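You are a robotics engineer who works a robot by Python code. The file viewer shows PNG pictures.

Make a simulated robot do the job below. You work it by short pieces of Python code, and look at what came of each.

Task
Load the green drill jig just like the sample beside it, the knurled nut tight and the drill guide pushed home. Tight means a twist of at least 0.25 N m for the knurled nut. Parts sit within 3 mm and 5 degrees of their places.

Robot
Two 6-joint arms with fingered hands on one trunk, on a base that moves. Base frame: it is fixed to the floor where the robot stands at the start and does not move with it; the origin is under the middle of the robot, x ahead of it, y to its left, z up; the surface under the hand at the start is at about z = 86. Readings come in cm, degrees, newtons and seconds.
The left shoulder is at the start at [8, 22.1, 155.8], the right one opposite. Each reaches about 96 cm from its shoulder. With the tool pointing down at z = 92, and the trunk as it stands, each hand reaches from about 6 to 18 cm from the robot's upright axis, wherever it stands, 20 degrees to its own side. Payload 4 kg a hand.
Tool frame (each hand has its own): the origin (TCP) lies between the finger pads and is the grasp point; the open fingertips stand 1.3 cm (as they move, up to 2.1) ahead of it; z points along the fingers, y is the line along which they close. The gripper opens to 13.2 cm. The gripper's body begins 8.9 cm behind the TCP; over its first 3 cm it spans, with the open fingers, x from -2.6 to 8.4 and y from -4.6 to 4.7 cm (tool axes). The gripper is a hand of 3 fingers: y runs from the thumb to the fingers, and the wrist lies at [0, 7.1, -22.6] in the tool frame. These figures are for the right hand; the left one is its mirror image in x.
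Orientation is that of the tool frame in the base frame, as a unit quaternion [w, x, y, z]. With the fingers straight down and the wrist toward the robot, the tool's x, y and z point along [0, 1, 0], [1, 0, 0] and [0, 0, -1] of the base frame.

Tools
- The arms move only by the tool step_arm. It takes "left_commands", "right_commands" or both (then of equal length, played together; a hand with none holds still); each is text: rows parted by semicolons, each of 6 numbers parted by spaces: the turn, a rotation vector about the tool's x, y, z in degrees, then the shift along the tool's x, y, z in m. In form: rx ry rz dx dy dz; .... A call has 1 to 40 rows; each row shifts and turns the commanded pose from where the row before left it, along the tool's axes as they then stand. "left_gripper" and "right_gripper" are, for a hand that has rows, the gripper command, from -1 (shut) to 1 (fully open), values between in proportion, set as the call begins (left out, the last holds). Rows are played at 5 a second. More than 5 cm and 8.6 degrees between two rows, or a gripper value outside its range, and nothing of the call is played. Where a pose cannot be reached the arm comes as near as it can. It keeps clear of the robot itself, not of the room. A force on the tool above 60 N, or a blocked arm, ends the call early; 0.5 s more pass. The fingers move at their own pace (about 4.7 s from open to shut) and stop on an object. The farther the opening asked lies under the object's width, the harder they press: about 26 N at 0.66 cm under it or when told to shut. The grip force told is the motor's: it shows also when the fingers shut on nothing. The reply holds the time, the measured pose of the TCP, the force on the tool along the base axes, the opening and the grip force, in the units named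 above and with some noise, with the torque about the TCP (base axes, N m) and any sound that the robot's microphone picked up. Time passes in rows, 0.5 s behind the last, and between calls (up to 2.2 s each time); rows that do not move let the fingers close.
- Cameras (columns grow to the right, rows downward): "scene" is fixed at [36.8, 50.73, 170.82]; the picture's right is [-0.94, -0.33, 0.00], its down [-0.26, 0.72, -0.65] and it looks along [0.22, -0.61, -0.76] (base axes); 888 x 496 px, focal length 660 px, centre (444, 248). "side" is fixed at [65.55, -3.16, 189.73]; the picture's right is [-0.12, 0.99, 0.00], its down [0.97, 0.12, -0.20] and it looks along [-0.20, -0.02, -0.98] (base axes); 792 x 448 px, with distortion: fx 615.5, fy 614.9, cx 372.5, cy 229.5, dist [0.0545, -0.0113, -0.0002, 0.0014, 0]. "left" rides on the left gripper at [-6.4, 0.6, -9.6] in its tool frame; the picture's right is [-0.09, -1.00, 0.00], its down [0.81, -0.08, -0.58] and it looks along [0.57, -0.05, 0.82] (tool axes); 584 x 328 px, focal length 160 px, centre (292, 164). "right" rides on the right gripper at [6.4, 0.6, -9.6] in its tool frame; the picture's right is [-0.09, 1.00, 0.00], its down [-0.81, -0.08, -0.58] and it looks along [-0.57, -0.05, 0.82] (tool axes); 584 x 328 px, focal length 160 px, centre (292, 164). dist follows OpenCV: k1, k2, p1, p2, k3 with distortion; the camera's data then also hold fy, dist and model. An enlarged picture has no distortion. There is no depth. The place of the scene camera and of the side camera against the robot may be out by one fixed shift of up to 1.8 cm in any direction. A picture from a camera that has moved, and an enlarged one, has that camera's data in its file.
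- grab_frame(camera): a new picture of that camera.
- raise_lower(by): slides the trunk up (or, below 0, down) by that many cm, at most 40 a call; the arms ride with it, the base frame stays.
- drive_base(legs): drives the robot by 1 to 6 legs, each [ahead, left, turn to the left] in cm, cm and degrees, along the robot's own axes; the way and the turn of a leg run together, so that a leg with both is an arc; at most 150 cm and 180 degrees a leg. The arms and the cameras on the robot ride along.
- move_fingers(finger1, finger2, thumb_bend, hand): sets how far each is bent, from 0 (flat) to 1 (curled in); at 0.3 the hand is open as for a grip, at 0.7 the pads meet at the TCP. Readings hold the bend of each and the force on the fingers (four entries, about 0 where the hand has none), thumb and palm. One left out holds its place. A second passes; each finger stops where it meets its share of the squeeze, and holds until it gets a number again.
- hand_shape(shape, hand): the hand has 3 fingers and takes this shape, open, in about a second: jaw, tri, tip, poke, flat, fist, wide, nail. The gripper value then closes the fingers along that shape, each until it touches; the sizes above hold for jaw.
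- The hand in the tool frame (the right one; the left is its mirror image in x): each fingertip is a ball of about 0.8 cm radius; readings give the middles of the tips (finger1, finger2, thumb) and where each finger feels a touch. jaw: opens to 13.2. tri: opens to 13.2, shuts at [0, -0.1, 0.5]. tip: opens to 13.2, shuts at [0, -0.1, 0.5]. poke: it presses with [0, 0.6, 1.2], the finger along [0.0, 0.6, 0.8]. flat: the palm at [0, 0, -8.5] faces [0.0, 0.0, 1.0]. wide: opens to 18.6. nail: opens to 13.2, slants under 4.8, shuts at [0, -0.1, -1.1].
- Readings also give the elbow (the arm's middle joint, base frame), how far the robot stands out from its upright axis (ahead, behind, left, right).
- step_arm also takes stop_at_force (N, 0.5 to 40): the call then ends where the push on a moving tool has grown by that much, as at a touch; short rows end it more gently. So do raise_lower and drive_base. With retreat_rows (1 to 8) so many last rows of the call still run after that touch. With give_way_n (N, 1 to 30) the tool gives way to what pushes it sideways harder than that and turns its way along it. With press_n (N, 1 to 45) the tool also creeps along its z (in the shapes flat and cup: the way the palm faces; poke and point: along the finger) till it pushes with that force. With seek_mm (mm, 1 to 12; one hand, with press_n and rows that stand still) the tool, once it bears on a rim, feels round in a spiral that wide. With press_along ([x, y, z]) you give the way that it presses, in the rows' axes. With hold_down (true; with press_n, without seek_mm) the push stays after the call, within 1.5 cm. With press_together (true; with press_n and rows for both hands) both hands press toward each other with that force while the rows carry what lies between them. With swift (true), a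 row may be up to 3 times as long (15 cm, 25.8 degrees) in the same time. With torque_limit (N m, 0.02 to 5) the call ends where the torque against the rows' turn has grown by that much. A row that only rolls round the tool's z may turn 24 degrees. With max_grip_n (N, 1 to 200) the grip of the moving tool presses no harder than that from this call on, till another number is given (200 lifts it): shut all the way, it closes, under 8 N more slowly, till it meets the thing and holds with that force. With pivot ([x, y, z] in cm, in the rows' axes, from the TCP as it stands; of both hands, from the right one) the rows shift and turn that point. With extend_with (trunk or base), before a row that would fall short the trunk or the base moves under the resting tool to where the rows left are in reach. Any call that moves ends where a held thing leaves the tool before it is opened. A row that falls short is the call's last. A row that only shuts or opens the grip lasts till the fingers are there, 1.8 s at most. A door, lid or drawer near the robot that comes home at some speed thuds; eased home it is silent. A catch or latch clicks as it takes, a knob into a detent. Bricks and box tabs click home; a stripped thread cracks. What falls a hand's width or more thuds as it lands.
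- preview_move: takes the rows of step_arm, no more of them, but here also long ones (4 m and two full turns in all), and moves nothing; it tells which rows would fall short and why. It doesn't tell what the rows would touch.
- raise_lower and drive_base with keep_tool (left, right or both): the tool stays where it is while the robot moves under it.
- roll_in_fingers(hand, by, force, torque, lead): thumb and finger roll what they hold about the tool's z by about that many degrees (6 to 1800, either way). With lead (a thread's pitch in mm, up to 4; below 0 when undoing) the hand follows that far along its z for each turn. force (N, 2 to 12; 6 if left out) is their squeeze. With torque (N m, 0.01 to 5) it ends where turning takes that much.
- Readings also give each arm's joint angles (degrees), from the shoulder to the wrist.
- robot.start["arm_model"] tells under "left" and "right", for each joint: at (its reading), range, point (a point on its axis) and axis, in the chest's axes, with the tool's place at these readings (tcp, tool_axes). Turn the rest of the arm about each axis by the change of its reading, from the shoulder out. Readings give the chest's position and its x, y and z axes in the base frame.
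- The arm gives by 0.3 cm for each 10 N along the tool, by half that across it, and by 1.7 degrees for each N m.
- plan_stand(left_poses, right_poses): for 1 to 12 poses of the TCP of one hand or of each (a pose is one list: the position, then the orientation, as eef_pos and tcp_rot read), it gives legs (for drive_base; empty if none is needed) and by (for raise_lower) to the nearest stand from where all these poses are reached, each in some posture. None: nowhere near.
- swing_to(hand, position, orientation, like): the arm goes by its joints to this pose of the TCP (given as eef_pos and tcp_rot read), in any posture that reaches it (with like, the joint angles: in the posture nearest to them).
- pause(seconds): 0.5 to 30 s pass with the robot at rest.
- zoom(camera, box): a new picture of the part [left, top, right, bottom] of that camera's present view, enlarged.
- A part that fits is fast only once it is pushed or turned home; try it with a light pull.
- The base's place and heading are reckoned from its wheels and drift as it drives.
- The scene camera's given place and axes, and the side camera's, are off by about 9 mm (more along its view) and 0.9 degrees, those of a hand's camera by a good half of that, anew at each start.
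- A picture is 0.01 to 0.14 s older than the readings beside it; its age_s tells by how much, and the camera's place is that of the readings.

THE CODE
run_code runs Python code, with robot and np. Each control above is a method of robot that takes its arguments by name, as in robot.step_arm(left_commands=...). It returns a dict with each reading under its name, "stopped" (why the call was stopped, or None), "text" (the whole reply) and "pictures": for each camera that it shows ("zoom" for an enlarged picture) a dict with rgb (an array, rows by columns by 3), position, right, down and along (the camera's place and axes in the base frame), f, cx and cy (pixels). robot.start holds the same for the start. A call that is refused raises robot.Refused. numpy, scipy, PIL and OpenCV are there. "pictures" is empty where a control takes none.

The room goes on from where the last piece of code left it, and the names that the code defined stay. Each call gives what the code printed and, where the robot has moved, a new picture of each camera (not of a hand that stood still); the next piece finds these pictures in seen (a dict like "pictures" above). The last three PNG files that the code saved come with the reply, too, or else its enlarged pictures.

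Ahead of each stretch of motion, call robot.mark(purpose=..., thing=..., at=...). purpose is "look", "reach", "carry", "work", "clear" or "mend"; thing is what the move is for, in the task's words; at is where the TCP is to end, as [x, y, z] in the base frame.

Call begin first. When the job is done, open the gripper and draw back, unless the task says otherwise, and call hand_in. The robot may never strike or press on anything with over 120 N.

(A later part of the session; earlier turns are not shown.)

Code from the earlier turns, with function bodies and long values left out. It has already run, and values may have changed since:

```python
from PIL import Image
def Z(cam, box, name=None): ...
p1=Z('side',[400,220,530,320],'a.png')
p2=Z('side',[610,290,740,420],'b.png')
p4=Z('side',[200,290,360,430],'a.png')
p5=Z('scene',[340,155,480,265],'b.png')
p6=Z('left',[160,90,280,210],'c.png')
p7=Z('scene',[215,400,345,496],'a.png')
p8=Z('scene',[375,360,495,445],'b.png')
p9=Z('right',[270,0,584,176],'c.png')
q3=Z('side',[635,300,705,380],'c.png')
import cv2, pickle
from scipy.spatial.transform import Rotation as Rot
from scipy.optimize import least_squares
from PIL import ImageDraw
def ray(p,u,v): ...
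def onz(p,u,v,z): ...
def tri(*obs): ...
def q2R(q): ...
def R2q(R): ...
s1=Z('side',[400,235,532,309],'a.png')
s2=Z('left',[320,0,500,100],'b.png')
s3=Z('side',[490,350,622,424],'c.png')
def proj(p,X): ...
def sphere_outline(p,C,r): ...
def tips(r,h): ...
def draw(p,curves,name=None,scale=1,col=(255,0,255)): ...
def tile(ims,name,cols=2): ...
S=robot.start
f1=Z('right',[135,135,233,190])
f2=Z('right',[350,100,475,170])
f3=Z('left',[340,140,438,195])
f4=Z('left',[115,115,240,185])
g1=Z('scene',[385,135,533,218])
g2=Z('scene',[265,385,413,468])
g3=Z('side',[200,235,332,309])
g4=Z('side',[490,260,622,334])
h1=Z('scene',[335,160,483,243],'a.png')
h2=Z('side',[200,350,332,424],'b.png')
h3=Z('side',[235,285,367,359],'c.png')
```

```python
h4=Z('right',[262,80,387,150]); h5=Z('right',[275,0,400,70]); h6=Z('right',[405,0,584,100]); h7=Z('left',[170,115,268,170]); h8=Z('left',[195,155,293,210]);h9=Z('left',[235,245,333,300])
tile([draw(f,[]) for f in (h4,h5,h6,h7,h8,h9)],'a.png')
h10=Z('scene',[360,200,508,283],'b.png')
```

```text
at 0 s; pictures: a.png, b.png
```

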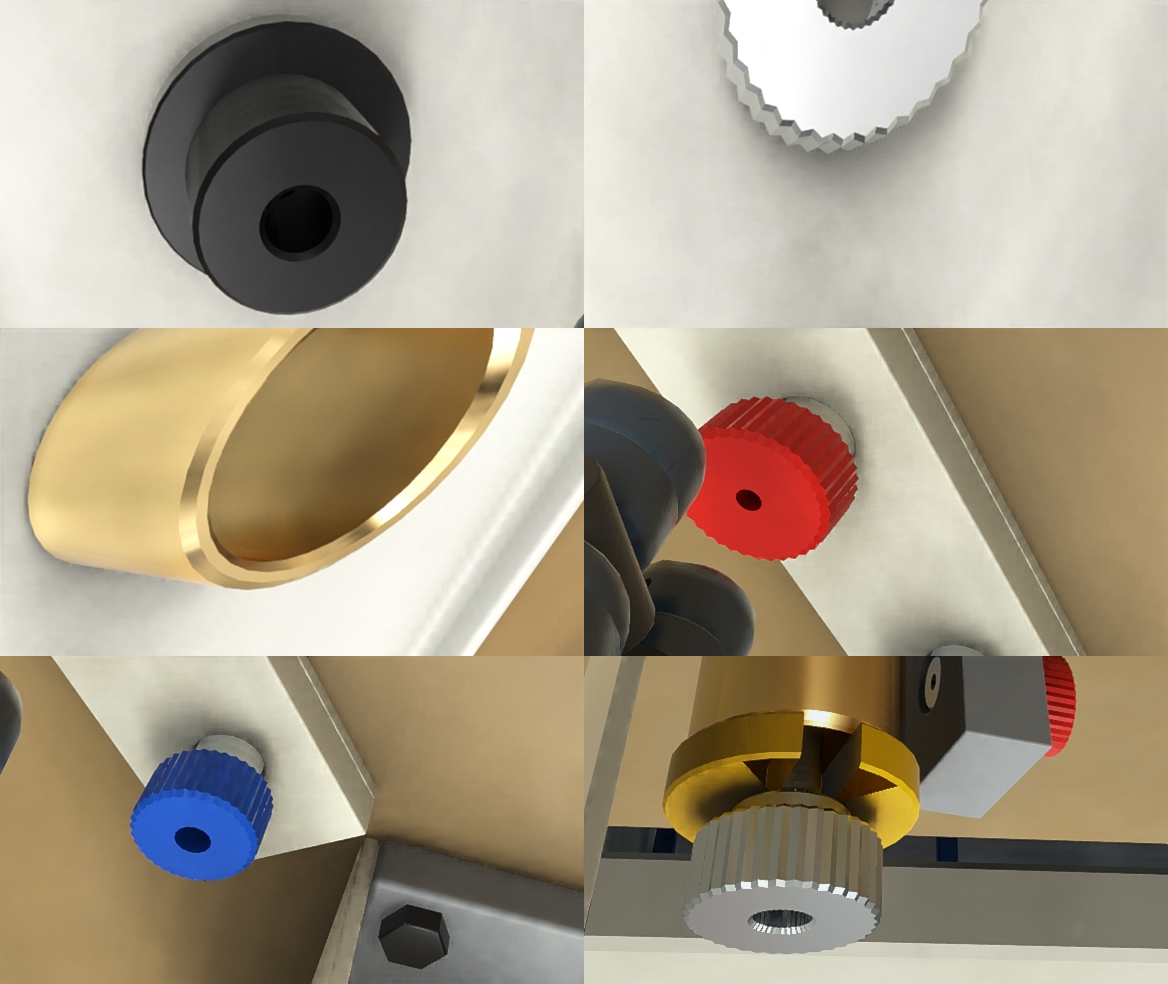

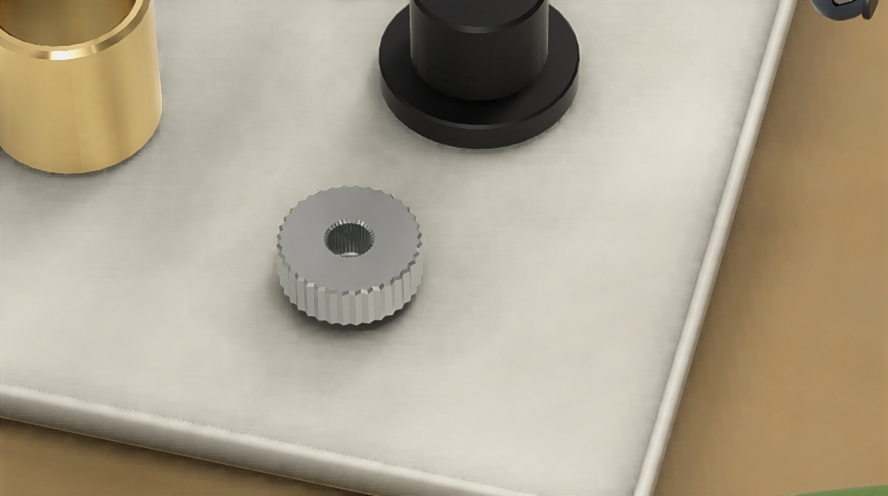

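```python
class BA:
    def __init__(s): s.v={}; s.prior={}; s.obs=[]
    def var(s,n,val,sig=None):
        if n not in s.v: s.v[n]=float(val)
        if sig is not None: s.prior[n]=(float(val),sig)
    def cam(s,n,st,sr):
        for k in range(3): s.var(f'{n}_t{k}',0,st*(1.4 if k==2 else 1)); s.var(f'{n}_r{k}',0,sr)
    def corr(s,p,cam,V=None,view=None):
        V=V or s.v
        R=np.stack([p['right'],p['down'],p['along']],1); o=np.array(p['position'],float)
        for c in ([view] if view else [])+[cam]:
            o=o+R@np.array([V[f'{c}_t{k}'] for k in range(3)])
            R=R@cv2.Rodrigues(np.radians([V[f'{c}_r{k}'] for k in range(3)]))[0]
        q=dict(p); q.update(position=o,right=R[:,0],down=R[:,1],along=R[:,2]); return q
    def add(s,kind,cam,p,uv,fn,sig=1.5,view=None,tag=''):
        if view and f'{view}_t0' not in s.v: s.cam(view,0.03,0.08)
        s.obs.append((kind,cam,p,np.atleast_2d(np.array(uv,float)),fn,sig,view,tag))
    def one(s,o,V):
        kind,cam,p,uv,fn,sig,view,tag=o
        if kind=='eq': return np.atleast_1d(fn(V))/sig
        q=s.corr(p,cam,V,view); m=fn(V)
        if kind=='pt': return (proj(q,m)-uv).ravel()/sig
        def g(uv):
            d=q['along']+np.outer((uv[:,0]-q['cx'])/q['f'],q['right'])+np.outer((uv[:,1]-q['cy'])/q['f'],q['down']); O=q['position']
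            if kind=='circ':
                P=O+d*((m[2]-O[2])/d[:,2])[:,None]; return np.hypot(P[:,0]-m[0],P[:,1]-m[1])-m[3]
            if kind=='circn':
                c=np.array(m[0]);n=np.array(m[1]);P=O+d*(((c-O)@n)/(d@n))[:,None]; return np.linalg.norm(P-c,axis=1)-m[2]
            if kind=='cyl':
                return np.abs(d[:,0]*(m[1]-O[1])-d[:,1]*(m[0]-O[0]))/np.hypot(d[:,0],d[:,1])-m[2]
            if kind=='cyln':
                w=np.cross(d,m[1]); return np.abs(w@(np.array(m[0])-O))/np.linalg.norm(w,axis=1)-m[2]
            if kind=='line':
                w=np.cross(d,m[1]); return (w@(np.array(m[0])-O))/np.linalg.norm(w,axis=1)
            if kind=='sph':
                return np.linalg.norm(np.cross(d,np.array(m[:3])-O),axis=1)/np.linalg.norm(d,axis=1)-m[3]
        g0=g(uv); gr=np.hypot(g(uv+[.5,0])-g0,g(uv+[0,.5])-g0)*2
        return g0/gr/sig
    def solve(s,verbose=True,it=30):
        names=list(s.v); idx={n:i for i,n in enumerate(names)}
        class T(dict):
            def __getitem__(t,k): t.used.add(k); return dict.__getitem__(t,k)
        deps=[]
        for o in s.obs:
            t=T(s.v); t.used=set(); s.one(o,t); deps.append(list(t.used))
        def cost(V):
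            r=np.concatenate([s.one(o,V) for o in s.obs]); return np.sum(8*(np.sqrt(1+r*r/4)-1))+sum(((V[n]-m)/sg)**2 for n,(m,sg) in s.prior.items())
        lam=1e-4; V=dict(s.v); c0=cost(V)
        for _ in range(it):
            H=np.zeros((len(names),)*2); b=np.zeros(len(names))
            for o,dp in zip(s.obs,deps):
                r=s.one(o,V); J=np.zeros((len(r),len(dp)))
                for j,n in enumerate(dp):
                    V[n]+=1e-4; J[:,j]=(s.one(o,V)-r)/1e-4; V[n]-=1e-4
                w=1/np.sqrt(1+r*r/4); ii=[idx[n] for n in dp]
                H[np.ix_(ii,ii)]+=J.T@(J*w[:,None]); b[ii]+=J.T@(w*r)
            for n,(m,sg) in s.prior.items(): H[idx[n],idx[n]]+=1/sg**2; b[idx[n]]+=(V[n]-m)/sg**2
            H+=np.eye(len(names))*1e-4
            for _2 in range(12):
                dx=-np.linalg.solve(H+lam*np.diag(np.diag(H)),b); V2={n:V[n]+dx[i] for i,n in enumerate(names)}; c=cost(V2)
                if c<c0: lam=max(lam/20,1e-10); break
                lam*=10
            if c>=c0-1e-4: break
            V,c0=V2,c
        s.v=V; s.C=np.linalg.inv(H); s.idx=idx; s.sd=dict(zip(names,np.sqrt(np.diag(s.C))))
        if verbose:
            print('cost',round(c0,1))
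            for o in s.obs:
                r=s.one(o,V)
                if np.abs(r).max()>2.5: print('  big',o[0],o[1],o[7],np.round(r*o[5],2))
    def show(s,*pre):
        for a in pre: print('  '.join(f'{n}={s.v[n]:.2f}±{s.sd[n]:.2f}' for n in s.v if n.startswith(a)))
B=BA()
B.cam('scene',1.2,.7);B.cam('side',1.2,.7);B.cam('left',.4,.45);B.cam('right',.4,.45)
def P3(n,x0):
    for a,x in zip('xyz',x0): B.var(n+'_'+a,x,20)
    return lambda V:[V[n+'_x'],V[n+'_y'],V[n+'_z']]
def pt(n,x0,*obs,sig=1.5):
    f=P3(n,x0)
    for ob in obs:
        cam,p,u,v=ob[:4]; B.add('pt',cam,p,(u,v),f,sig,view=(ob[4] if len(ob)>4 else {'left':'vL0','right':'vR0'}.get(cam)),tag=n)
pt('nut',(63,-13,89),('side',h3,463.5,285.5),('scene',h10,349.5,238.5))
pt('loc',(61,-21,91),('scene',h1,628.5,218.5),('right',h4,300,223.5))
pt('bush',(73,-16,92),('side',h2,487.5,266.5),('scene',h1,211,231.5))
pt('red',(69,23,90),('side',s3,340.5,233.5),('scene',p7,436,150),('left',h7,748.5-584,500-328))
pt('blue',(67,28,90),('scene',p7,403.5,371.5),('left',h8,192.5,839.5-656))
pt('b1',(48,14,88),('side',s1,565,118.5),('scene',p8,538,369),('left',s2,417,163),sig=2)
pt('b2',(55,14,88),('side',s1,540,386.5),('scene',p8,239,260.5),('left',s2,121,118),sig=2)
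pt('snut',(60,40,96),('side',q3,399.5,288),('left',h9,782-584,921-656))
pt('sp1',(57,38,94),('side',q3,331,70),('left',h9,1051-584,744-656),sig=2)
pt('sp2',(59,38,94),('side',q3,308,146),('left',h9,967-584,731-656),sig=2)
pt('sp3',(57,42,94),('side',q3,476,126),('left',h9,979-584,818-656),sig=2)
pt('rk1',(68,20,88),('side',s3,198,180),('scene',p7,543,91),('left',p6,266,34),sig=2.5)
pt('rk2',(71,21,88),('side',s3,243,330),('scene',p7,391,93),('left',p6,168,67),sig=2.5)
pt('w1',(75,-27,87),('side',h2,88,293),('scene',h1,307,61),sig=2)
pt('w2',(76,-26,87),('side',h2,118,329),('scene',h1,269,75),sig=2)
for n,v in dict(tray_z=86.3,loc_r=1.8,loc_R=2.7,loc_fz=87.1,bush_R=2.4,bush_r=1.9,nut_R=1.8,nut_r=.63,wa_x=74,wa_y=-25,wa_z=87,wa_R=2.7).items(): B.var(n,v,5)
def circ(cam,p,uv,fn,view=None,kind='circ',sig=1.5,tag='',off=(0,0)):
    B.add(kind,cam,p,np.array(uv,float)-off,fn,sig,view=view or {'left':'vL0','right':'vR0'}.get(cam),tag=tag)
locF=lambda V:[V['loc_x'],V['loc_y'],V['loc_fz'],V['loc_R']]
circ('right',h4,[(143,168),(300,21),(411,135),(175,250),(200,60),(380,56)],locF,tag='locF')
circ('side',h3,[(265,225),(160,333),(235,302)],locF,tag='locF',sig=2)
circ('scene',h1,[(528.5,295),(729,295),(628,367)],locF,tag='locF')
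circ('scene',h1,[(628,386.5)],lambda V:[V['loc_x'],V['loc_y'],V['tray_z']+.05,V['loc_R']],tag='locB')
locT=lambda V:[V['loc_x'],V['loc_y'],V['loc_z']-.1,V['loc_r']]
circ('right',h4,[(192,225),(305,112),(408,195),(290,314)],locT,tag='locT')
circ('scene',h1,[(559,222),(698,222),(628,271)],locT,tag='locT')
circ('side',h3,[(213,225),(150,297),(152,152)],locT,tag='locT',sig=2)
bushT=lambda V:[V['bush_x'],V['bush_y'],V['bush_z']-.15,V['bush_R']]
circ('side',h2,[(390,268),(585,264),(487,367),(487,166)],bushT,tag='bushT')
circ('scene',h1,[(121,236),(301,234),(211,299)],bushT,tag='bushT')
circ('right',h6,[(179,515),(247,589),(400,523),(500,410),(230,392)],bushT,tag='bushT',off=(0,328),sig=2.5)
bushB=lambda V:[V['bush_x'],V['bush_y'],V['tray_z']+.15,V['bush_R']]
circ('scene',h1,[(222,412)],bushB,tag='bushB');circ('side',h2,[(607,252),(515,157)],bushB,tag='bushB');circ('right',h6,[(28,500),(60,405)],bushB,tag='bushB',off=(0,328),sig=2.5)
circ('right',h5,[(853,29),(817,3),(893,3)],lambda V:[V['nut_x'],V['nut_y'],V['nut_z'],V['nut_r']],off=(584,0),tag='nutr',sig=2)
circ('side',h3,[(438,285),(489,285),(463,259),(463,312)],lambda V:[V['nut_x'],V['nut_y'],V['nut_z'],V['nut_r']],tag='nutr')
nutR=lambda V:[V['nut_x'],V['nut_y'],V['nut_z']-.1,V['nut_R']]
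circ('scene',h10,[(276,240),(423,240)],nutR,tag='nutR');circ('side',h3,[(390,287),(463,361)],nutR,tag='nutR')
waT=lambda V:[V['wa_x'],V['wa_y'],V['wa_z']-.05,V['wa_R']]
circ('side',h2,[(75,245),(285,240),(178,350),(250,320)],waT,tag='waT');circ('scene',h1,[(232,128),(419,122),(322,191),(360,62)],waT,tag='waT')
circ('scene',h1,[(328,207)],lambda V:[V['wa_x'],V['wa_y'],V['tray_z']+.05,V['wa_R']],tag='waB')
# finger pins: fixed in the tool, mirror-symmetric
def toolpt(n,h,sx):
    p0=np.array(S[h+'_eef_pos']);R0=q2R(S[h+'_tcp_rot'])
    return lambda V:p0+R0@np.array([sx*V[n+'_x'],V[n+'_y'],V[n+'_z']])
P3('pinD',(2.2,7.3,-1.5));P3('pinP',(2.2,6.3,-4.5));P3('pinT',(1.2,-5.6,-4.5))
for n,h,sx,cam,p,uv in [('pinD','right',1,'scene',g1,(161,242)),('pinP','right',1,'scene',g1,(196,165)),('pinT','right',1,'scene',g1,(630,245)),
  ('pinD','left',1,'scene',g2,(966-888,178)),('pinP','left',1,'scene',g2,(985-888,126)),('pinT','left',1,'scene',g2,(1556-888,270)),
  ('pinD','right',1,'right',f2,(964-584,109)),('pinD','left',-1,'left',f4,(767-584,447-328)),
  ('pinD','left',-1,'side',s3,(264,177)),('pinP','left',-1,'side',s3,(297,121)),('pinD','right',1,'side',h3,(162,388)),('pinP','right',1,'side',h3,(145,337))]:
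    B.add('pt',cam,p,uv,toolpt(n,h,sx),3.5,tag=n+h)
for n,h,sx,uv in [('pinP','right',1,(464,162)),('pinT','right',1,(146,207)),('pinP','left',-1,(124,184)),('pinT','left',-1,(421,216))]:
    B.add('pt',h,S['pictures'][h],uv,toolpt(n,h,sx),1.5,tag=n+h)
TR,TL=tips(S,'right'),tips(S,'left')
for cam,p,uv,X in [('scene',g1,(162,274),TR[0]),('scene',g1,(690,378),TR[2]),('scene',g2,(986-888,183),TL[1]),('scene',g2,(1674-888,372),TL[2]),('side',g3,(386,612-496),TR[2]),('side',g4,(1234-888,632-496),TL[2])]:
    B.add('pt',cam,p,uv,(lambda V,X=X:X),5,tag='tip')
B.var('tip_r',.85,.1)
for cam,p,uv,X,off in [('right',f1,[(320,68),(375,87),(399,135)],TR[2],(0,0)),('right',f2,[(781,105),(800,66),(850,44)],TR[0],(584,0)),('right',f2,[(743,250),(765,213),(810,199)],TR[1],(584,0)),
   ('left',f3,[(205,485),(230,435),(290,414)],TL[2],(0,328)),('left',f4,[(936,430),(915,390),(865,370)],TL[0],(584,328)),('left',f4,[(975,562),(955,526),(910,512)],TL[1],(584,328))]:
    B.add('sph',cam,p,np.array(uv)-off,(lambda V,X=X:[*X,V['tip_r']]),8,tag='tipsph')
B.solve(it=60); B.show('scene','side','left','right','nut','loc','bush','wa','tray','red','blue','b1','b2','snut','sp','rk','pin','tip','w1','w2')
```

```text
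cost 188.5
  big circ right locF [ 0.43  0.68 -0.28  0.25 -4.41  1.84]
  big circ scene locB [-6.01]
  big circ scene bushB [6.15]
  big circ side bushB [-20.75  -0.11]
  big circ right bushB [-20.11 -18.66]
scene_t0=-0.16±0.31  scene_r0=-0.63±0.17  scene_t1=0.06±0.31  scene_r1=0.38±0.17  scene_t2=-0.08±0.17  scene_r2=-0.53±0.13
side_t0=-0.60±0.42  side_r0=-0.02±0.21  side_t1=0.27±0.36  side_r1=0.22±0.24  side_t2=0.39±0.17  side_r2=0.98±0.07
left_t0=0.13±0.08  left_r0=-0.22±0.30  left_t1=-0.10±0.07  left_r1=0.40±0.27  left_t2=0.15±0.08  left_r2=0.79±0.15
right_t0=-0.04±0.07  right_r0=-0.11±0.26  right_t1=0.44±0.07  right_r1=-0.28±0.23  right_t2=0.90±0.09  right_r2=0.25±0.17
nut_x=63.54±0.04  nut_y=-13.68±0.05  nut_z=88.39±0.12  nut_R=2.01±0.02  nut_r=0.69±0.02
loc_x=62.84±0.05  loc_y=-22.13±0.07  loc_z=90.62±0.12  loc_r=1.94±0.02  loc_R=2.85±0.02  loc_fz=87.56±0.13
bush_x=73.34±0.05  bush_y=-17.01±0.05  bush_z=91.41±0.12  bush_R=2.48±0.01  bush_r=1.90±4.99
wa_x=73.84±0.07  wa_y=-25.83±0.09  wa_z=87.18±0.16  wa_R=2.81±0.02
tray_z=80.48±0.17
red_x=68.42±0.05  red_y=23.68±0.04  red_z=89.99±0.11
blue_x=66.42±0.05  blue_y=28.92±0.05  blue_z=89.99±0.12
b1_x=47.94±0.06  b1_y=14.67±0.05  b1_z=88.47±0.12
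b2_x=55.34±0.05  b2_y=14.47±0.04  b2_z=88.44±0.13
snut_x=61.08±0.06  snut_y=39.48±0.09  snut_z=96.52±0.15
sp1_x=55.19±0.07  sp1_y=39.12±0.12  sp1_z=93.18±0.18  sp2_x=57.28±0.07  sp2_y=38.49±0.11  sp2_z=93.22±0.17  sp3_x=56.38±0.07  sp3_y=43.06±0.13  sp3_z=93.25±0.19
rk1_x=67.51±0.07  rk1_y=20.48±0.05  rk1_z=87.63±0.16  rk2_x=71.21±0.07  rk2_y=21.88±0.06  rk2_z=87.65±0.15
pinD_x=1.97±0.05  pinD_y=7.05±0.07  pinD_z=-1.67±0.12  pinP_x=2.06±0.05  pinP_y=5.81±0.07  pinP_z=-4.98±0.11  pinT_x=1.02±0.07  pinT_y=-5.77±0.07  pinT_z=-5.00±0.10
tip_r=0.82±0.05
w1_x=75.39±0.08  w1_y=-28.03±0.12  w1_z=87.24±0.21
w2_x=76.23±0.08  w2_y=-27.10±0.11  w2_z=87.21±0.21
at 0 s; pictures: none, as the robot has not moved
```

```python
B.v['tray_z']=86.5
B.solve(it=60); B.show('scene','side','left','right','nut','loc','bush','wa','tray','red','blue','b1','b2','snut','sp','rk','pin','tip','w1','w2')
c=B.corr(s1,'side')
zb=(B.v['b1_z']+B.v['b2_z'])/2
bl=[onz(c,*uv,zb) for uv in [(202,72.5),(565,118.5),(540,386.5),(172,340)]]
print(np.array(bl),np.mean(bl,0))
zp=B.v['sp2_z']
print('post',np.array([onz(c,*uv,zp) for uv in [(333,17),(492,36),(484,116),(324,96)]]))
for z in (94.5,95,95.5,96): print('stud top',onz(c,405,221,z))
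for z in (87.5,87.8): print('stud base',onz(c,363,256,z), onz(c,299,127,z),onz(c,449,147,z))
c=B.corr(q3,'side')
for z in (94,94.5,95,95.5,96): print('sample stud top right edge',onz(c,406,289,z))
AM=S['arm_model']
def fk(h,q,r=None,allp=False):
    r=r or S; m=AM[h]; R=np.eye(3); t=np.zeros(3); P=[]
    for i in range(7):
        P.append(R@np.array(m['point'][i])+t)
        a=np.array(m['axis'][i])
        if not a.any(): continue
        Ri=cv2.Rodrigues(a/np.linalg.norm(a)*np.radians(q[i]-m['at'][i]))[0]; pi=np.array(m['point'][i])
        t=t+R@(pi-Ri@pi); R=R@Ri
    C=np.array(r['chest axes']).T; o=np.array(r['chest position'])
    p=o+C@(R@np.array(m['tcp'])+t); Rt=C@R@np.array(m['tool_axes']).T
    return (p,Rt,o+np.array(P)@C.T) if allp else (p,Rt)
def ik(h,p,R,q0,r=None):
    def f(x):
        q=np.insert(x,2,0); pp,RR=fk(h,q,r)
        return np.r_[pp-p,20*Rot.from_matrix(RR@R.T).as_rotvec()]
    s=least_squares(f,np.delete(np.array(q0,float),2),method='lm'); return np.insert(s.x,2,0),np.linalg.norm(s.fun)
RD=np.array([[0,1,0],[1,0,0],[0,0,-1.]]).T
def Rz(a): return Rot.from_euler('z',a,degrees=True).as_matrix()
def Ry(a): return Rot.from_euler('y',a,degrees=True).as_matrix()
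def Rx(a): return Rot.from_euler('x',a,degrees=True).as_matrix()
print(fk('right',S['right_joint angles']))
for P in ([62.8,-22.1,89],[51.5,9.7,89],[51.5,9.7,101],[73.5,-17,90],[74,-26,87]):
    print(P)
    for sg in (1,-1):
        q=np.array(S['right_joint angles'])
        for a in range(0,181,30):
            q,e=ik('right',np.array(P),Rz(sg*a)@RD,q); print('  ',sg*a,np.round(q),round(e,2))
```

```text
cost 53.0
  big circ right locF [ 0.68  0.98 -0.68  0.35 -3.96  1.73]
scene_t0=0.51±0.32  scene_r0=-0.37±0.17  scene_t1=0.54±0.30  scene_r1=0.01±0.17  scene_t2=-0.00±0.17  scene_r2=-0.17±0.13
side_t0=-0.01±0.42  side_r0=-0.25±0.27  side_t1=-0.10±0.45  side_r1=-0.10±0.24  side_t2=0.41±0.18  side_r2=1.06±0.07
left_t0=0.18±0.08  left_r0=-0.22±0.30  left_t1=-0.09±0.07  left_r1=0.18±0.27  left_t2=0.13±0.08  left_r2=0.66±0.16
right_t0=-0.02±0.07  right_r0=-0.32±0.27  right_t1=0.43±0.07  right_r1=-0.35±0.23  right_t2=0.86±0.09  right_r2=0.29±0.17
nut_x=63.57±0.04  nut_y=-13.70±0.05  nut_z=88.40±0.12  nut_R=2.01±0.02  nut_r=0.69±0.02
loc_x=62.88±0.05  loc_y=-22.24±0.07  loc_z=90.54±0.12  loc_r=1.96±0.02  loc_R=2.88±0.02  loc_fz=87.49±0.13
bush_x=73.34±0.05  bush_y=-17.00±0.05  bush_z=91.51±0.12  bush_R=2.50±0.01  bush_r=1.90±4.99
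wa_x=73.86±0.07  wa_y=-25.83±0.08  wa_z=87.35±0.15  wa_R=2.81±0.02
tray_z=86.54±0.13
red_x=68.44±0.05  red_y=23.65±0.04  red_z=90.05±0.11
blue_x=66.44±0.05  blue_y=28.89±0.05  blue_z=90.05±0.12
b1_x=47.98±0.06  b1_y=14.67±0.05  b1_z=88.40±0.12
b2_x=55.37±0.05  b2_y=14.46±0.04  b2_z=88.40±0.13
snut_x=61.09±0.06  snut_y=39.41±0.09  snut_z=96.56±0.15
sp1_x=55.23±0.07  sp1_y=39.03±0.12  sp1_z=93.21±0.17  sp2_x=57.31±0.07  sp2_y=38.41±0.11  sp2_z=93.26±0.17  sp3_x=56.41±0.07  sp3_y=42.94±0.13  sp3_z=93.28±0.19
rk1_x=67.54±0.07  rk1_y=20.45±0.05  rk1_z=87.68±0.16  rk2_x=71.24±0.07  rk2_y=21.85±0.06  rk2_z=87.73±0.15
pinD_x=1.98±0.05  pinD_y=7.03±0.07  pinD_z=-1.74±0.12  pinP_x=2.08±0.05  pinP_y=5.77±0.07  pinP_z=-5.06±0.11  pinT_x=1.01±0.07  pinT_y=-5.84±0.07  pinT_z=-4.98±0.10
tip_r=0.80±0.05
w1_x=75.42±0.08  w1_y=-28.07±0.11  w1_z=87.38±0.20
w2_x=76.27±0.08  w2_y=-27.14±0.11  w2_z=87.36±0.20
[[47.685  4.666 88.401]
 [47.974 14.683 88.401]
 [55.369 14.468 88.401]
 [55.106  4.452 88.401]] [51.533  9.567 88.401]
post [[46.722  7.592 93.26 ]
 [46.815 11.781 93.26 ]
 [48.955 11.713 93.26 ]
 [48.842  7.514 93.26 ]]
stud top [52.089  9.686 94.5  ]
stud top [52.159  9.618 95.   ]
stud top [52.229  9.55  95.5  ]
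stud top [52.299  9.483 96.   ]
stud base [52.189  9.556 87.5  ] [48.786  7.532 87.5  ] [48.933 11.702 87.5  ]
stud base [52.228  9.519 87.8  ] [48.835  7.501 87.8  ] [48.981 11.658 87.8  ]
sample stud top right edge [60.974 40.758 94.   ]
sample stud top right edge [60.998 40.527 94.5  ]
sample stud top right edge [61.021 40.297 95.   ]
sample stud top right edge [61.044 40.066 95.5  ]
sample stud top right edge [61.067 39.836 96.   ]
(array([ 59.654, -22.09 ,  94.423]), array([[-0.   ,  1.   ,  0.002],
       [ 1.   ,  0.   , -0.   ],
       [-0.   ,  0.002, -1.   ]]))
[62.8, -22.1, 89]
   0 [  0.  48.   0.  12.  -0. -94.  -0.] 2.68
   30 [ -3.  48.   0.  12. -17. -92. -22.] 2.22
   60 [ -6.  47.   0.  12. -31. -84. -44.] 0.95
   90 [ -7.  56.   0. -10. -46. -62. -54.] 0.0
   120 [ -7.  62.   0. -27. -68. -40. -57.] 0.0
   150 [  -4.   65.    0.  -36. -105.  -22.  -47.] 0.0
   180 [   0.   66.    0.  -39. -180.  -13.    0.] 0.0
   0 [  0.  48.   0.  12.  -0. -94.  -0.] 2.68
   -30 [  3.  48.   0.  12.  17. -92.  22.] 2.23
   -60 [  6.  47.   0.  12.  31. -84.  44.] 0.96
   -90 [  7.  35.   0.  34.  41. -79.  71.] 0.0
   -120 [  7.  25.   0.  51.  41. -64.  99.] 0.0
   -150 [  4.  19.   0.  60.  29. -48. 132.] 0.0
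   -180 [  0.  17.   0.  63.   0. -40. 180.] 0.0
[51.5, 9.7, 89]
   0 [-32.  47.   0.  12.  20. -91.  27.] 1.52
   30 [-35.  48.   0.  12.   4. -95.   5.] 2.15
   60 [-39.  47.   0.  12. -13. -94. -18.] 1.88
   90 [-42.  47.   0.  12. -29. -87. -39.] 0.77
   120 [-43.  56.   0. -11. -44. -65. -50.] 0.0
   150 [-43.  62.   0. -27. -65. -43. -54.] 0.0
   180 [-41.  65.   0. -37. -99. -25. -46.] 0.0
   0 [-32.  47.   0.  12.  20. -91.  27.] 1.52
   -30 [-30.  46.   0.  12.  34. -83.  48.] 0.11
   -60 [-29.  30.   0.  43.  41. -78.  78.] 0.0
   -90 [-30.  22.   0.  56.  39. -62. 106.] 0.0
   -120 [-33.  17.   0.  64.  24. -46. 141.] 0.0
   -150 [-37.  15.   0.  65.  -7. -41. 191.] 0.0
   -180 [-41.  18.   0.  61. -32. -52. 235.] 0.0
[51.5, 9.7, 101]
   0 [ -32.   37.    0.   52.   24. -122.   39.] 0.0
   30 [ -35.   40.    0.   46.    4. -126.    7.] 0.0
   60 [ -39.   39.    0.   49.  -16. -124.  -26.] 0.0
   90 [ -42.   34.    0.   57.  -32. -116.  -56.] 0.0
   120 [ -43.   27.    0.   68.  -40. -103.  -83.] 0.0
   150 [ -43.   21.    0.   78.  -38.  -86. -108.] 0.0
   180 [ -41.   16.    0.   85.  -27.  -71. -137.] 0.0
   0 [ -32.   37.    0.   52.   24. -122.   39.] 0.0
   -30 [ -30.   31.    0.   61.   36. -111.   67.] 0.0
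   -60 [-29.  25.   0.  72.  40. -96.  93.] 0.0
   -90 [-30.  19.   0.  81.  35. -79. 119.] 0.0
   -120 [-33.  15.   0.  87.  19. -66. 150.] 0.0
   -150 [-37.  14.   0.  88.  -5. -62. 188.] 0.0
   -180 [-41.  16.   0.  85. -27. -71. 223.] 0.0
[73.5, -17, 90]
   0 [ -4.  52.   0.  12.   3. -86.   3.] 8.51
   30 [ -7.  51.   0.  12. -15. -84. -19.] 8.19
   60 [ -9.  51.   0.  12. -30. -77. -40.] 7.02
   90 [-10.  50.   0.  12. -42. -65. -60.] 5.25
   120 [-10.  49.   0.  12. -49. -50. -81.] 3.24
   150 [  -8.   48.    0.   12.  -46.  -32. -108.] 1.49
   180 [  -5.   47.    0.   12.  -10.  -19. -167.] 0.65
   0 [ -4.  52.   0.  12.   3. -86.   3.] 8.51
   -30 [ -2.  51.   0.  12.  20. -83.  25.] 7.93
   -60 [  0.  50.   0.  12.  34. -74.  46.] 6.56
   -90 [  1.  49.   0.  12.  45. -61.  66.] 4.67
   -120 [  1.  48.   0.  12.  50. -45.  88.] 2.67
   -150 [ -2.  48.   0.  12.  41. -27. 120.] 1.13
   -180 [ -5.  47.   0.  12. -10. -19. 193.] 0.65
[74, -26, 87]
   0 [  3.  49.   0.  12.  -2. -82.  -2.] 9.96
   30 [  1.  49.   0.  12. -19. -79. -24.] 9.43
   60 [ -1.  48.   0.  12. -34. -70. -44.] 8.13
   90 [ -2.  47.   0.  12. -46. -58. -63.] 6.33
   120 [ -1.  46.   0.  12. -52. -42. -83.] 4.43
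   150 [   1.   45.    0.   12.  -47.  -24. -113.] 2.96
   180 [   4.   45.    0.   12.   10.  -14. -192.] 2.48
   0 [  3.  49.   0.  12.  -2. -82.  -2.] 9.96
   -30 [  6.  49.   0.  12.  15. -80.  19.] 9.62
   -60 [  7.  48.   0.  12.  31. -72.  39.] 8.48
   -90 [  8.  47.   0.  12.  43. -61.  58.] 6.77
   -120 [  8.  46.   0.  12.  52. -46.  78.] 4.85
   -150 [  7.  45.   0.  12.  50. -28. 104.] 3.23
   -180 [  4.  45.   0.  12.  10. -14. 168.] 2.48
at 0 s; pictures: none, as the robot has not moved
```

```python
cs=B.corr(S['pictures']['side'],'side')
print('table edge',onz(cs,162,118,86.2),onz(cs,480,155,86.2),onz(cs,791,190,86.2))
for z in (96,98,100,102,104): print(z,'sign',onz(B.corr(p7,'scene'),317,342,z),onz(B.corr(p2,'side'),280,268,z),onz(B.corr(p2,'side'),560,381,z))
def low(d):
    r=dict(S); r['chest position']=list(np.array(S['chest position'])-[0,0,d]); return r
RH=np.array([[0,0,-1],[0,1,0],[1,0,0.]]).T
for d in (12,15,18):
    r=low(d); print('d',d)
    for P,a in [([62.9,-22.2,90],-90),([52.2,9.5,90],-90),([52.2,9.5,103],-90),([73.3,-17,91],-90),([73.9,-25.8,88.5],-42),([73.9,-25.8,88.5],-85),([52.2,9.5,95.5],-135),([52.2,9.5,97],-50),([52.2,9.5,97],-130),([63.6,-13.7,89],-90)]:
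        q,e=ik('right',np.array(P),Rz(a)@RD,[0,25,0,60,35,-80,90],r); print('  R',P,a,np.round(q),round(e,2))
    for P,R in [([68.4,23.65,90.5],Rz(60)@RD),([68.4,23.65,97],Rz(60)@RD),([45.5,9.6,91.2],RH),([41,9.6,91.2],RH)]:
        q,e=ik('left',np.array(P),R,[0,25,0,60,-35,-80,-60],r); print('  L',P,np.round(q),round(e,2),fk('left',q,r,True)[2][3])
z1=Z('side',[445,258,485,288]); Image.fromarray(z1['rgb']).save('a.png'); print(z1['f'])
```

```text
table edge [ 29.061 -44.687  86.2  ] [30.294 11.544 86.2  ] [31.623 63.566 86.2  ]
96 sign [66.343 30.583 96.   ] [63.842 35.329 96.   ] [67.328 47.125 96.   ]
98 sign [65.533 31.13  98.   ] [63.875 34.504 98.   ] [67.286 46.047 98.   ]
100 sign [ 64.723  31.677 100.   ] [ 63.908  33.678 100.   ] [ 67.244  44.968 100.   ]
102 sign [ 63.913  32.223 102.   ] [ 63.941  32.853 102.   ] [ 67.202  43.89  102.   ]
104 sign [ 63.103  32.77  104.   ] [ 63.974  32.027 104.   ] [ 67.16   42.812 104.   ]
d 12
  R [62.9, -22.2, 90] -90 [   7.   28.    0.   68.   40. -100.   88.] 0.0
  R [52.2, 9.5, 90] -90 [-29.  20.   0.  81.  35. -81. 120.] 0.0
  R [52.2, 9.5, 103] -90 [-29.  25.   0.  96.  34. -97. 131.] 0.0
  R [73.3, -17, 91] -90 [  2.  57.   0.  18.  41. -79.  79.] 0.0
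  R [73.9, -25.8, 88.5] -42 [  7.  59.   0.  12.  22. -95.  32.] 4.41
  R [73.9, -25.8, 88.5] -85 [  9.  58.   0.  12.  39. -80.  65.] 1.92
  R [52.2, 9.5, 95.5] -135 [-34.  16.   0.  95.   7. -72. 169.] 0.0
  R [52.2, 9.5, 97] -50 [ -28.   29.    0.   78.   42. -111.   93.] 0.0
  R [52.2, 9.5, 97] -130 [-33.  17.   0.  97.  11. -75. 164.] 0.0
  R [63.6, -13.7, 89] -90 [ -1.  28.   0.  66.  40. -93.  94.] 0.0
  L [68.4, 23.65, 90.5] [   7.   51.    0.   29.   32. -104.   54.] 0.0 [ 39.263  25.841 123.116]
  L [68.4, 23.65, 97] [   7.   47.    0.   47.   35. -116.   63.] 0.0 [ 37.805  25.666 121.042]
  L [45.5, 9.6, 91.2] [-20. -27.   0.  93. 138. -31. -53.] 0.0 [ -4.901  26.758 108.745]
  L [41, 9.6, 91.2] [-27. -33.   0.  95. 154. -30. -67.] 0.0 [ -7.046  29.889 110.186]
d 15
  R [62.9, -22.2, 90] -90 [   7.   28.    0.   73.   41. -103.   92.] 0.0
  R [52.2, 9.5, 90] -90 [-29.  20.   0.  85.  34. -85. 122.] 0.0
  R [52.2, 9.5, 103] -90 [ -29.   27.    0.   98.   35. -101.  133.] 0.0
  R [73.3, -17, 91] -90 [  2.  51.   0.  34.  40. -87.  86.] 0.0
  R [73.9, -25.8, 88.5] -42 [  7.  61.   0.  12.  22. -99.  34.] 3.6
  R [73.9, -25.8, 88.5] -85 [  9.  60.   0.  12.  39. -83.  67.] 1.05
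  R [52.2, 9.5, 95.5] -135 [-34.  18.   0.  99.   7. -77. 170.] 0.0
  R [52.2, 9.5, 97] -50 [ -28.   30.    0.   82.   44. -114.   96.] 0.0
  R [52.2, 9.5, 97] -130 [-33.  19.   0. 100.  11. -80. 165.] 0.0
  R [63.6, -13.7, 89] -90 [ -1.  29.   0.  71.  40. -96.  97.] 0.0
  L [68.4, 23.65, 90.5] [   7.   48.    0.   39.   33. -110.   58.] 0.0 [ 38.218  25.716 118.601]
  L [68.4, 23.65, 97] [   7.   47.    0.   52.   36. -120.   66.] 0.0 [ 37.808  25.666 118.045]
  L [45.5, 9.6, 91.2] [-20. -29.   0. 100. 133. -28. -46.] 0.0 [ -6.145  27.209 106.292]
  L [41, 9.6, 91.2] [-27. -35.   0. 102. 150. -26. -63.] 0.0 [ -8.269  30.524 107.917]
d 18
  R [62.9, -22.2, 90] -90 [   7.   29.    0.   77.   42. -107.   95.] 0.0
  R [52.2, 9.5, 90] -90 [-29.  21.   0.  89.  34. -88. 125.] 0.0
  R [52.2, 9.5, 103] -90 [ -29.   29.    0.  100.   35. -104.  136.] 0.0
  R [73.3, -17, 91] -90 [  2.  50.   0.  42.  40. -92.  90.] 0.0
  R [73.9, -25.8, 88.5] -42 [   7.   63.    0.   12.   23. -102.   35.] 2.86
  R [73.9, -25.8, 88.5] -85 [  9.  62.   0.  12.  39. -86.  69.] 0.27
  R [52.2, 9.5, 95.5] -135 [-34.  19.   0. 101.   7. -81. 171.] 0.0
  R [52.2, 9.5, 97] -50 [ -28.   32.    0.   84.   45. -117.   99.] 0.0
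  R [52.2, 9.5, 97] -130 [-33.  21.   0. 102.  11. -84. 166.] 0.0
  R [63.6, -13.7, 89] -90 [  -1.   29.    0.   75.   41. -100.  100.] 0.0
  L [68.4, 23.65, 90.5] [   7.   47.    0.   46. -325. -115. -298.] 0.0 [ 37.832  25.669 115.078]
  L [68.4, 23.65, 97] [   7.   48.    0.   56.   38. -124.   69.] 0.0 [ 38.032  25.693 115.346]
  L [45.5, 9.6, 91.2] [-20. -31.   0. 106. 126. -25. -38.] 0.0 [ -7.178  27.584 103.792]
  L [41, 9.6, 91.2] [-27. -37.   0. 109. 145. -22. -57.] 0.0 [ -9.312  31.066 105.599]
9161.3
at 0 s; pictures: a.png
```

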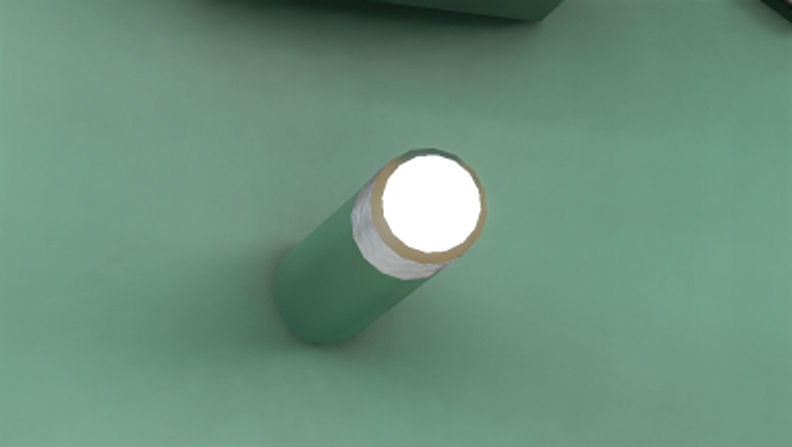

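```python
from scipy.spatial.transform import Slerp
last=S
def pose(h,r=None):
    r=r or last; return np.array(r[h+'_eef_pos'],float),q2R(r[h+'_tcp_rot'])
def path(p0,R0,pts,R1=None,n=None,v=2.6,w=6.5,blend=3.,rot=(0,1),ease=.3):
    P=[np.array(p0,float)]+[np.array(p,float) for p in pts]; R1=R0 if R1 is None else R1
    D=[P[0]]
    for i in range(1,len(P)-1):
        a,b=P[i]-P[i-1],P[i+1]-P[i]; la,lb=np.linalg.norm(a),np.linalg.norm(b)
        ra=min(blend,la*(1 if i==1 else .5)); rb=min(blend,lb*(1 if i==len(P)-2 else .5))
        A,C=P[i]-a/la*ra,P[i]+b/lb*rb
        D+=[(1-t)**2*A+2*t*(1-t)*P[i]+t*t*C for t in np.linspace(0,1,15)]
    D=np.array(D+[P[-1]]); s=np.r_[0,np.cumsum(np.linalg.norm(np.diff(D,axis=0),axis=1))]; L=s[-1]
    rv=Rot.from_matrix(R0.T@R1).as_rotvec(); ang=np.degrees(np.linalg.norm(rv))
    if n is None: n=int(np.ceil(max(L/v,ang/w/(rot[1]-rot[0]),1.4)/(1-ease)))
    t=(np.arange(n)+.5)/n; vel=np.minimum(1,np.minimum(t,1-t)/max(ease,1e-6)); u=np.cumsum(vel)/vel.sum()
    return [(np.array([np.interp(x*L,s,D[:,k]) for k in range(3)]), R0@Rot.from_rotvec(rv*np.clip((x-rot[0])/(rot[1]-rot[0]),0,1)).as_matrix()) for x in u]
def rows(p0,R0,poses,still=0):
    out=[]
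    for p,R in poses:
        out.append(' '.join([f'{x:.4f}' for x in Rot.from_matrix(R0.T@R).as_rotvec(degrees=True)]+[f'{x:.6f}' for x in R0.T@(p-p0)/100])); p0,R0=p,R
    return '; '.join(out+['0 0 0 0 0 0']*still)
def G(op): return float(np.clip(op/6.6-1,-1,1))
def rep(r,*hs):
    global last; last=r
    print('t',r['time'],'stopped',r['stopped'],'chest',r['chest position'],'base',r['robot x, y, heading'])
    known=set(S.keys())
    for k in r:
        if k not in known: print('  ',k,r[k])
    ex=[l for l in r['text'].split('\n') if l.split(':')[0] not in r]
    if ex: print('  ',ex)
    for h in hs:
        p,R=pose(h,r)
        print(' ',h,p,'yaw %.2f'%np.degrees(np.arctan2(R[1,1],R[0,1])),'z',R[:,2],'F',r[h+'_wrist_force'],'M',r[h+'_moment'],'open',r[h+'_opening'],'grip',r[h+'_finger_force'],r[h+'_finger forces'],'\n    tips',r[h+'_fingertips'],'q',r[h+'_joint angles'])
    return r
for d in (16,18):
  for yaw in (80,90):
    for P in ([66,23,96],[68.4,23.65,90.5],[68.4,23.65,94]):
        print(d,yaw,P,np.round(ik('left',np.array(P),Rz(yaw)@RD,[7,45,0,50,35,-105,70],low(d))[0]))
  for tl in (0,5,10,15):
    T=Rot.from_euler('y',tl,degrees=True).as_matrix()
    for P,a in [([73.9,-25.8,88.6],-85),([52.2,9.5,95.7],-135),([52.2,9.5,98.5],-135)]:
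        q,e=ik('right',np.array(P),Rz(a)@RD@T,[0,25,0,60,35,-80,90],low(d)); print('  R',d,tl,P,a,np.round(q),round(e,2))
pr=path(*pose('right'),[[62.88,-22.14,94.3]],Rz(-90)@RD,n=17)
pl=path(*pose('left'),[[66,23,96]],Rz(85)@RD,n=17)
cr,cl=rows(*pose('right'),pr),rows(*pose('left'),pl)
print(robot.preview_move(left_commands=cl,right_commands=cr)['text'])
```

```text
16 80 [66, 23, 96] [   8.   38.    0.   69.   42. -114.   88.]
16 80 [68.4, 23.65, 90.5] [   8.   42.    0.   52.   39. -105.   79.]
16 80 [68.4, 23.65, 94] [   8.   42.    0.   58.   40. -109.   83.]
16 90 [66, 23, 96] [   8.   35.    0.   73.   42. -109.   96.]
16 90 [68.4, 23.65, 90.5] [   8.   39.    0.   57.   40. -100.   88.]
16 90 [68.4, 23.65, 94] [   8.   39.    0.   62.   41. -104.   91.]
  R 16 0 [73.9, -25.8, 88.6] -85 [  9.  61.   0.  12.  39. -84.  68.] 0.75
  R 16 0 [52.2, 9.5, 95.7] -135 [-34.  18.   0. 100.   7. -79. 170.] 0.0
  R 16 0 [52.2, 9.5, 98.5] -135 [-34.  20.   0. 102.   7. -83. 171.] 0.0
  R 16 5 [73.9, -25.8, 88.6] -85 [ 10.  54.   0.  27.  40. -88.  69.] 0.0
  R 16 5 [52.2, 9.5, 95.7] -135 [-36.  18.   0. 100.   2. -78. 170.] 0.0
  R 16 5 [52.2, 9.5, 98.5] -135 [-36.  20.   0. 103.   2. -82. 170.] 0.0
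  R 16 10 [73.9, -25.8, 88.6] -85 [ 10.  46.   0.  41.  41. -90.  70.] 0.0
  R 16 10 [52.2, 9.5, 95.7] -135 [-39.  17.   0. 101.  -4. -77. 170.] 0.0
  R 16 10 [52.2, 9.5, 98.5] -135 [-39.  19.   0. 103.  -4. -81. 169.] 0.0
  R 16 15 [73.9, -25.8, 88.6] -85 [ 11.  41.   0.  49.  42. -89.  69.] 0.0
  R 16 15 [52.2, 9.5, 95.7] -135 [-41.  17.   0. 101.  -9. -76. 170.] 0.0
  R 16 15 [52.2, 9.5, 98.5] -135 [-41.  19.   0. 103.  -9. -80. 169.] 0.0
18 80 [66, 23, 96] [   8.   38.    0.   71.   43. -116.   90.]
18 80 [68.4, 23.65, 90.5] [   8.   42.    0.   56.   40. -107.   81.]
18 80 [68.4, 23.65, 94] [   8.   42.    0.   61.   41. -111.   85.]
18 90 [66, 23, 96] [   8.   36.    0.   75.   43. -111.   98.]
18 90 [68.4, 23.65, 90.5] [   8.   39.    0.   60.   41. -102.   90.]
18 90 [68.4, 23.65, 94] [   8.   40.    0.   65.   42. -106.   94.]
  R 18 0 [73.9, -25.8, 88.6] -85 [  9.  63.   0.  12.  39. -87.  69.] 0.24
  R 18 0 [52.2, 9.5, 95.7] -135 [-34.  20.   0. 102.   7. -82. 171.] 0.0
  R 18 0 [52.2, 9.5, 98.5] -135 [-34.  21.   0. 104.   7. -86. 171.] 0.0
  R 18 5 [73.9, -25.8, 88.6] -85 [ 10.  51.   0.  34.  40. -92.  73.] 0.0
  R 18 5 [52.2, 9.5, 95.7] -135 [-36.  19.   0. 102.   2. -81. 170.] 0.0
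  R 18 5 [52.2, 9.5, 98.5] -135 [-36.  21.   0. 105.   2. -85. 170.] 0.0
  R 18 10 [73.9, -25.8, 88.6] -85 [ 10.  45.   0.  45.  41. -93.  73.] 0.0
  R 18 10 [52.2, 9.5, 95.7] -135 [-39.  19.   0. 103.  -4. -80. 169.] 0.0
  R 18 10 [52.2, 9.5, 98.5] -135 [-39.  20.   0. 105.  -4. -84. 169.] 0.0
  R 18 15 [73.9, -25.8, 88.6] -85 [ 11.  41.   0.  53.  42. -92.  71.] 0.0
  R 18 15 [52.2, 9.5, 95.7] -135 [-41.  18.   0. 103.  -9. -79. 169.] 0.0
  R 18 15 [52.2, 9.5, 98.5] -135 [-41.  20.   0. 105.  -9. -83. 168.] 0.0
every row is in reach
left fingertips at the last pose, as now bent (base frame): [[67.7, 30.2, 95.5], [65.3, 30.4, 95.5], [65.2, 15.5, 95.6]]
right fingertips at the last pose, as now bent (base frame): [[64.0, -29.6, 93.9], [61.6, -29.6, 93.9], [62.8, -14.7, 94.0]]
at 0 s; pictures: scene, side
```

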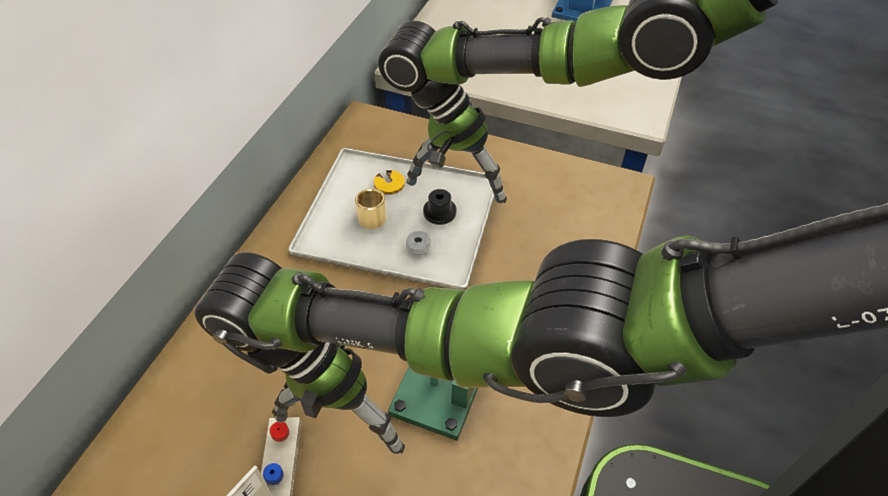

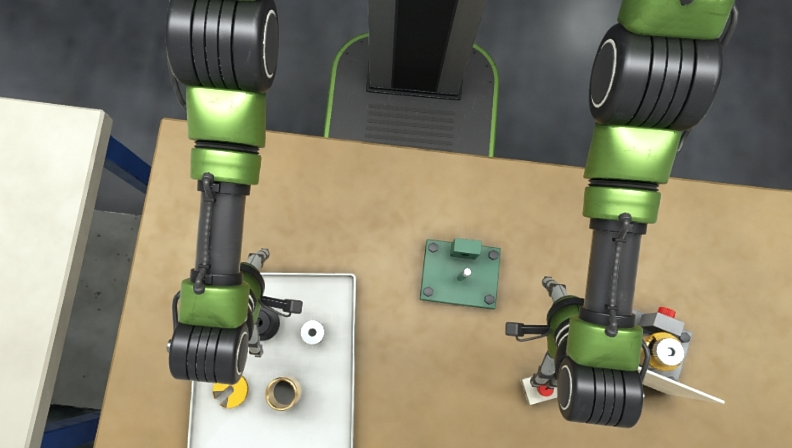

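```python
pl=path(*pose('left'),[[66,22.8,96]],Rz(88)@RD,n=17)
cl=rows(*pose('left'),pl)
robot.mark(purpose='reach',thing='black locator',at=[62.88,-22.14,94.3])
r=rep(robot.step_arm(left_commands=cl,right_commands=cr,left_gripper=G(4.0),right_gripper=G(6.2)),'right','left')
for k,p in r['pictures'].items(): print(k,{kk:vv for kk,vv in p.items() if kk!='rgb'})
def cam_in_tool(r,h,p):
    o,R=pose(h,r); return R.T@(p['position']-o), R.T@p['along'], R.T@p['right']
for h in ('right','left'):
    print(h,cam_in_tool(S,h,S['pictures'][h]))
    if h in r['pictures']: print(h,cam_in_tool(r,h,r['pictures'][h]))
r1=r
```

```text
t 4.8 stopped None chest [0.52, -0.0, 155.83] base [-0.24, 0.12, -0.1]
   left joints allow a turn about the tool's z of [30.0, -80.0]
   right joints allow a turn about the tool's z of [80.0, -60.0]
  right [ 62.72 -22.05  94.28] yaw -90.00 z [ 0.  0. -1.] F [0.4, 0.3, -0.1] M [0.01, 0.02, 0.03] open 6.18 grip 0.1 [0.0, 0.0, 0.0, 0.0, 0.0, 0.1] 
    tips [[1.19, 3.85, 0.49], [-1.23, 3.94, 0.51], [0.09, -3.98, 0.42]] q [7.4, 28.6, 0.0, 55.0, 39.5, -89.7, 80.1]
  left [65.93 22.74 95.99] yaw 87.82 z [ 0.004 -0.002 -1.   ] F [-0.4, 0.5, 0.3] M [-0.02, -0.03, 0.0] open 3.98 grip 0.0 [0.0, 0.0, 0.0, 0.1, 0.1, 0.0] 
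    tips [[-1.11, 2.88, 0.62], [1.2, 2.76, 0.52], [0.02, -2.89, 0.45]] q [7.7, 35.4, 0.0, 46.4, 39.4, -89.6, 76.9]
right (array([ 6.394,  0.696, -9.702]), array([-0.574, -0.055,  0.817]), array([-0.093,  0.996,  0.001]))
left (array([-6.34 ,  0.443, -9.431]), array([ 0.572, -0.052,  0.819]), array([-0.093, -0.996,  0.002]))
at 5 s; pictures: scene, right, left, side
```

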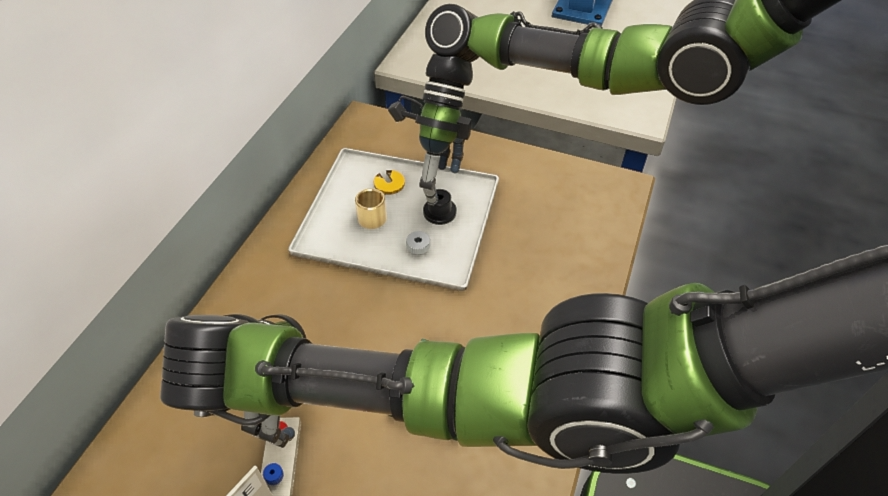

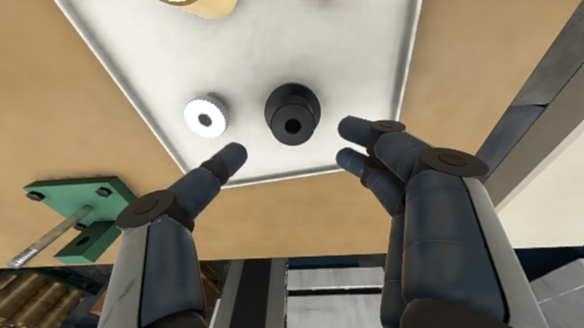

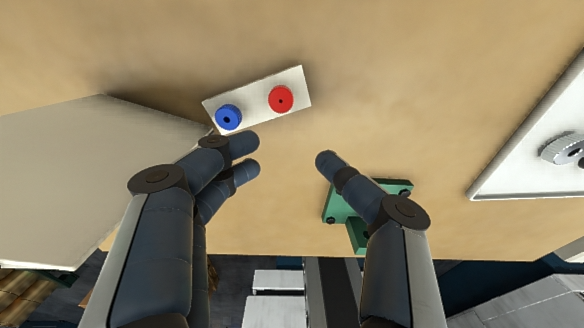

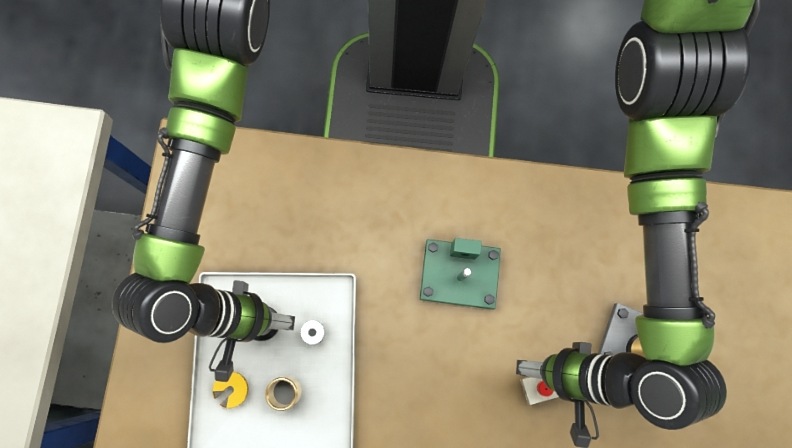

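```python
for h in ('right','left'): print(h,cam_in_tool(r,h,seen[h]))
def ZC(cam,u,v,m=6):
    W,H={'left':(584,328),'right':(584,328),'scene':(888,496),'side':(792,448)}[cam]
    w,hh=int(np.ceil(W/m)),int(np.ceil(H/m)); l=int(np.clip(u-w/2,0,W-w)); t=int(np.clip(v-hh/2,0,H-hh))
    return Z(cam,[l,t,l+w,t+hh])
def gam(p,g=.6):
    q=dict(p); q['rgb']=(255*(p['rgb']/255.)**g).astype(np.uint8); return q
A1=[ZC('right',293,114,4.6),ZC('right',206,115,5.5),ZC('right',50,245,5.5),ZC('right',75,205,4.5),ZC('right',88,243,6),ZC('right',335,0,6)]
tile([draw(gam(f,.75),[]) for f in A1],'a.png')
A2=[ZC('left',285,90,5.5),ZC('left',228,115),ZC('left',368,205,5.5),ZC('left',560,150)]
tile([draw(f,[]) for f in A2],'b.png')
print(A1[0]['position'],A1[1]['position'],seen['right']['position'])
rr=robot.grab_frame(camera='right'); print(rr.keys()); print(rr['text'])
```

```text
right (array([ 6.29,  0.46, -9.74]), array([-0.573, -0.051,  0.818]), array([-0.092,  0.996, -0.003]))
left (array([-6.109,  0.632, -9.697]), array([ 0.573, -0.053,  0.818]), array([-0.093, -0.996,  0.001]))
[ 69.01 -22.51 104.02] [ 69.01 -22.51 104.02] [ 69.01 -22.51 104.02]
dict_keys(['stopped', 'text', 'taken', 'pictures'])
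taken
at 5 s; pictures: a.png, b.png
```

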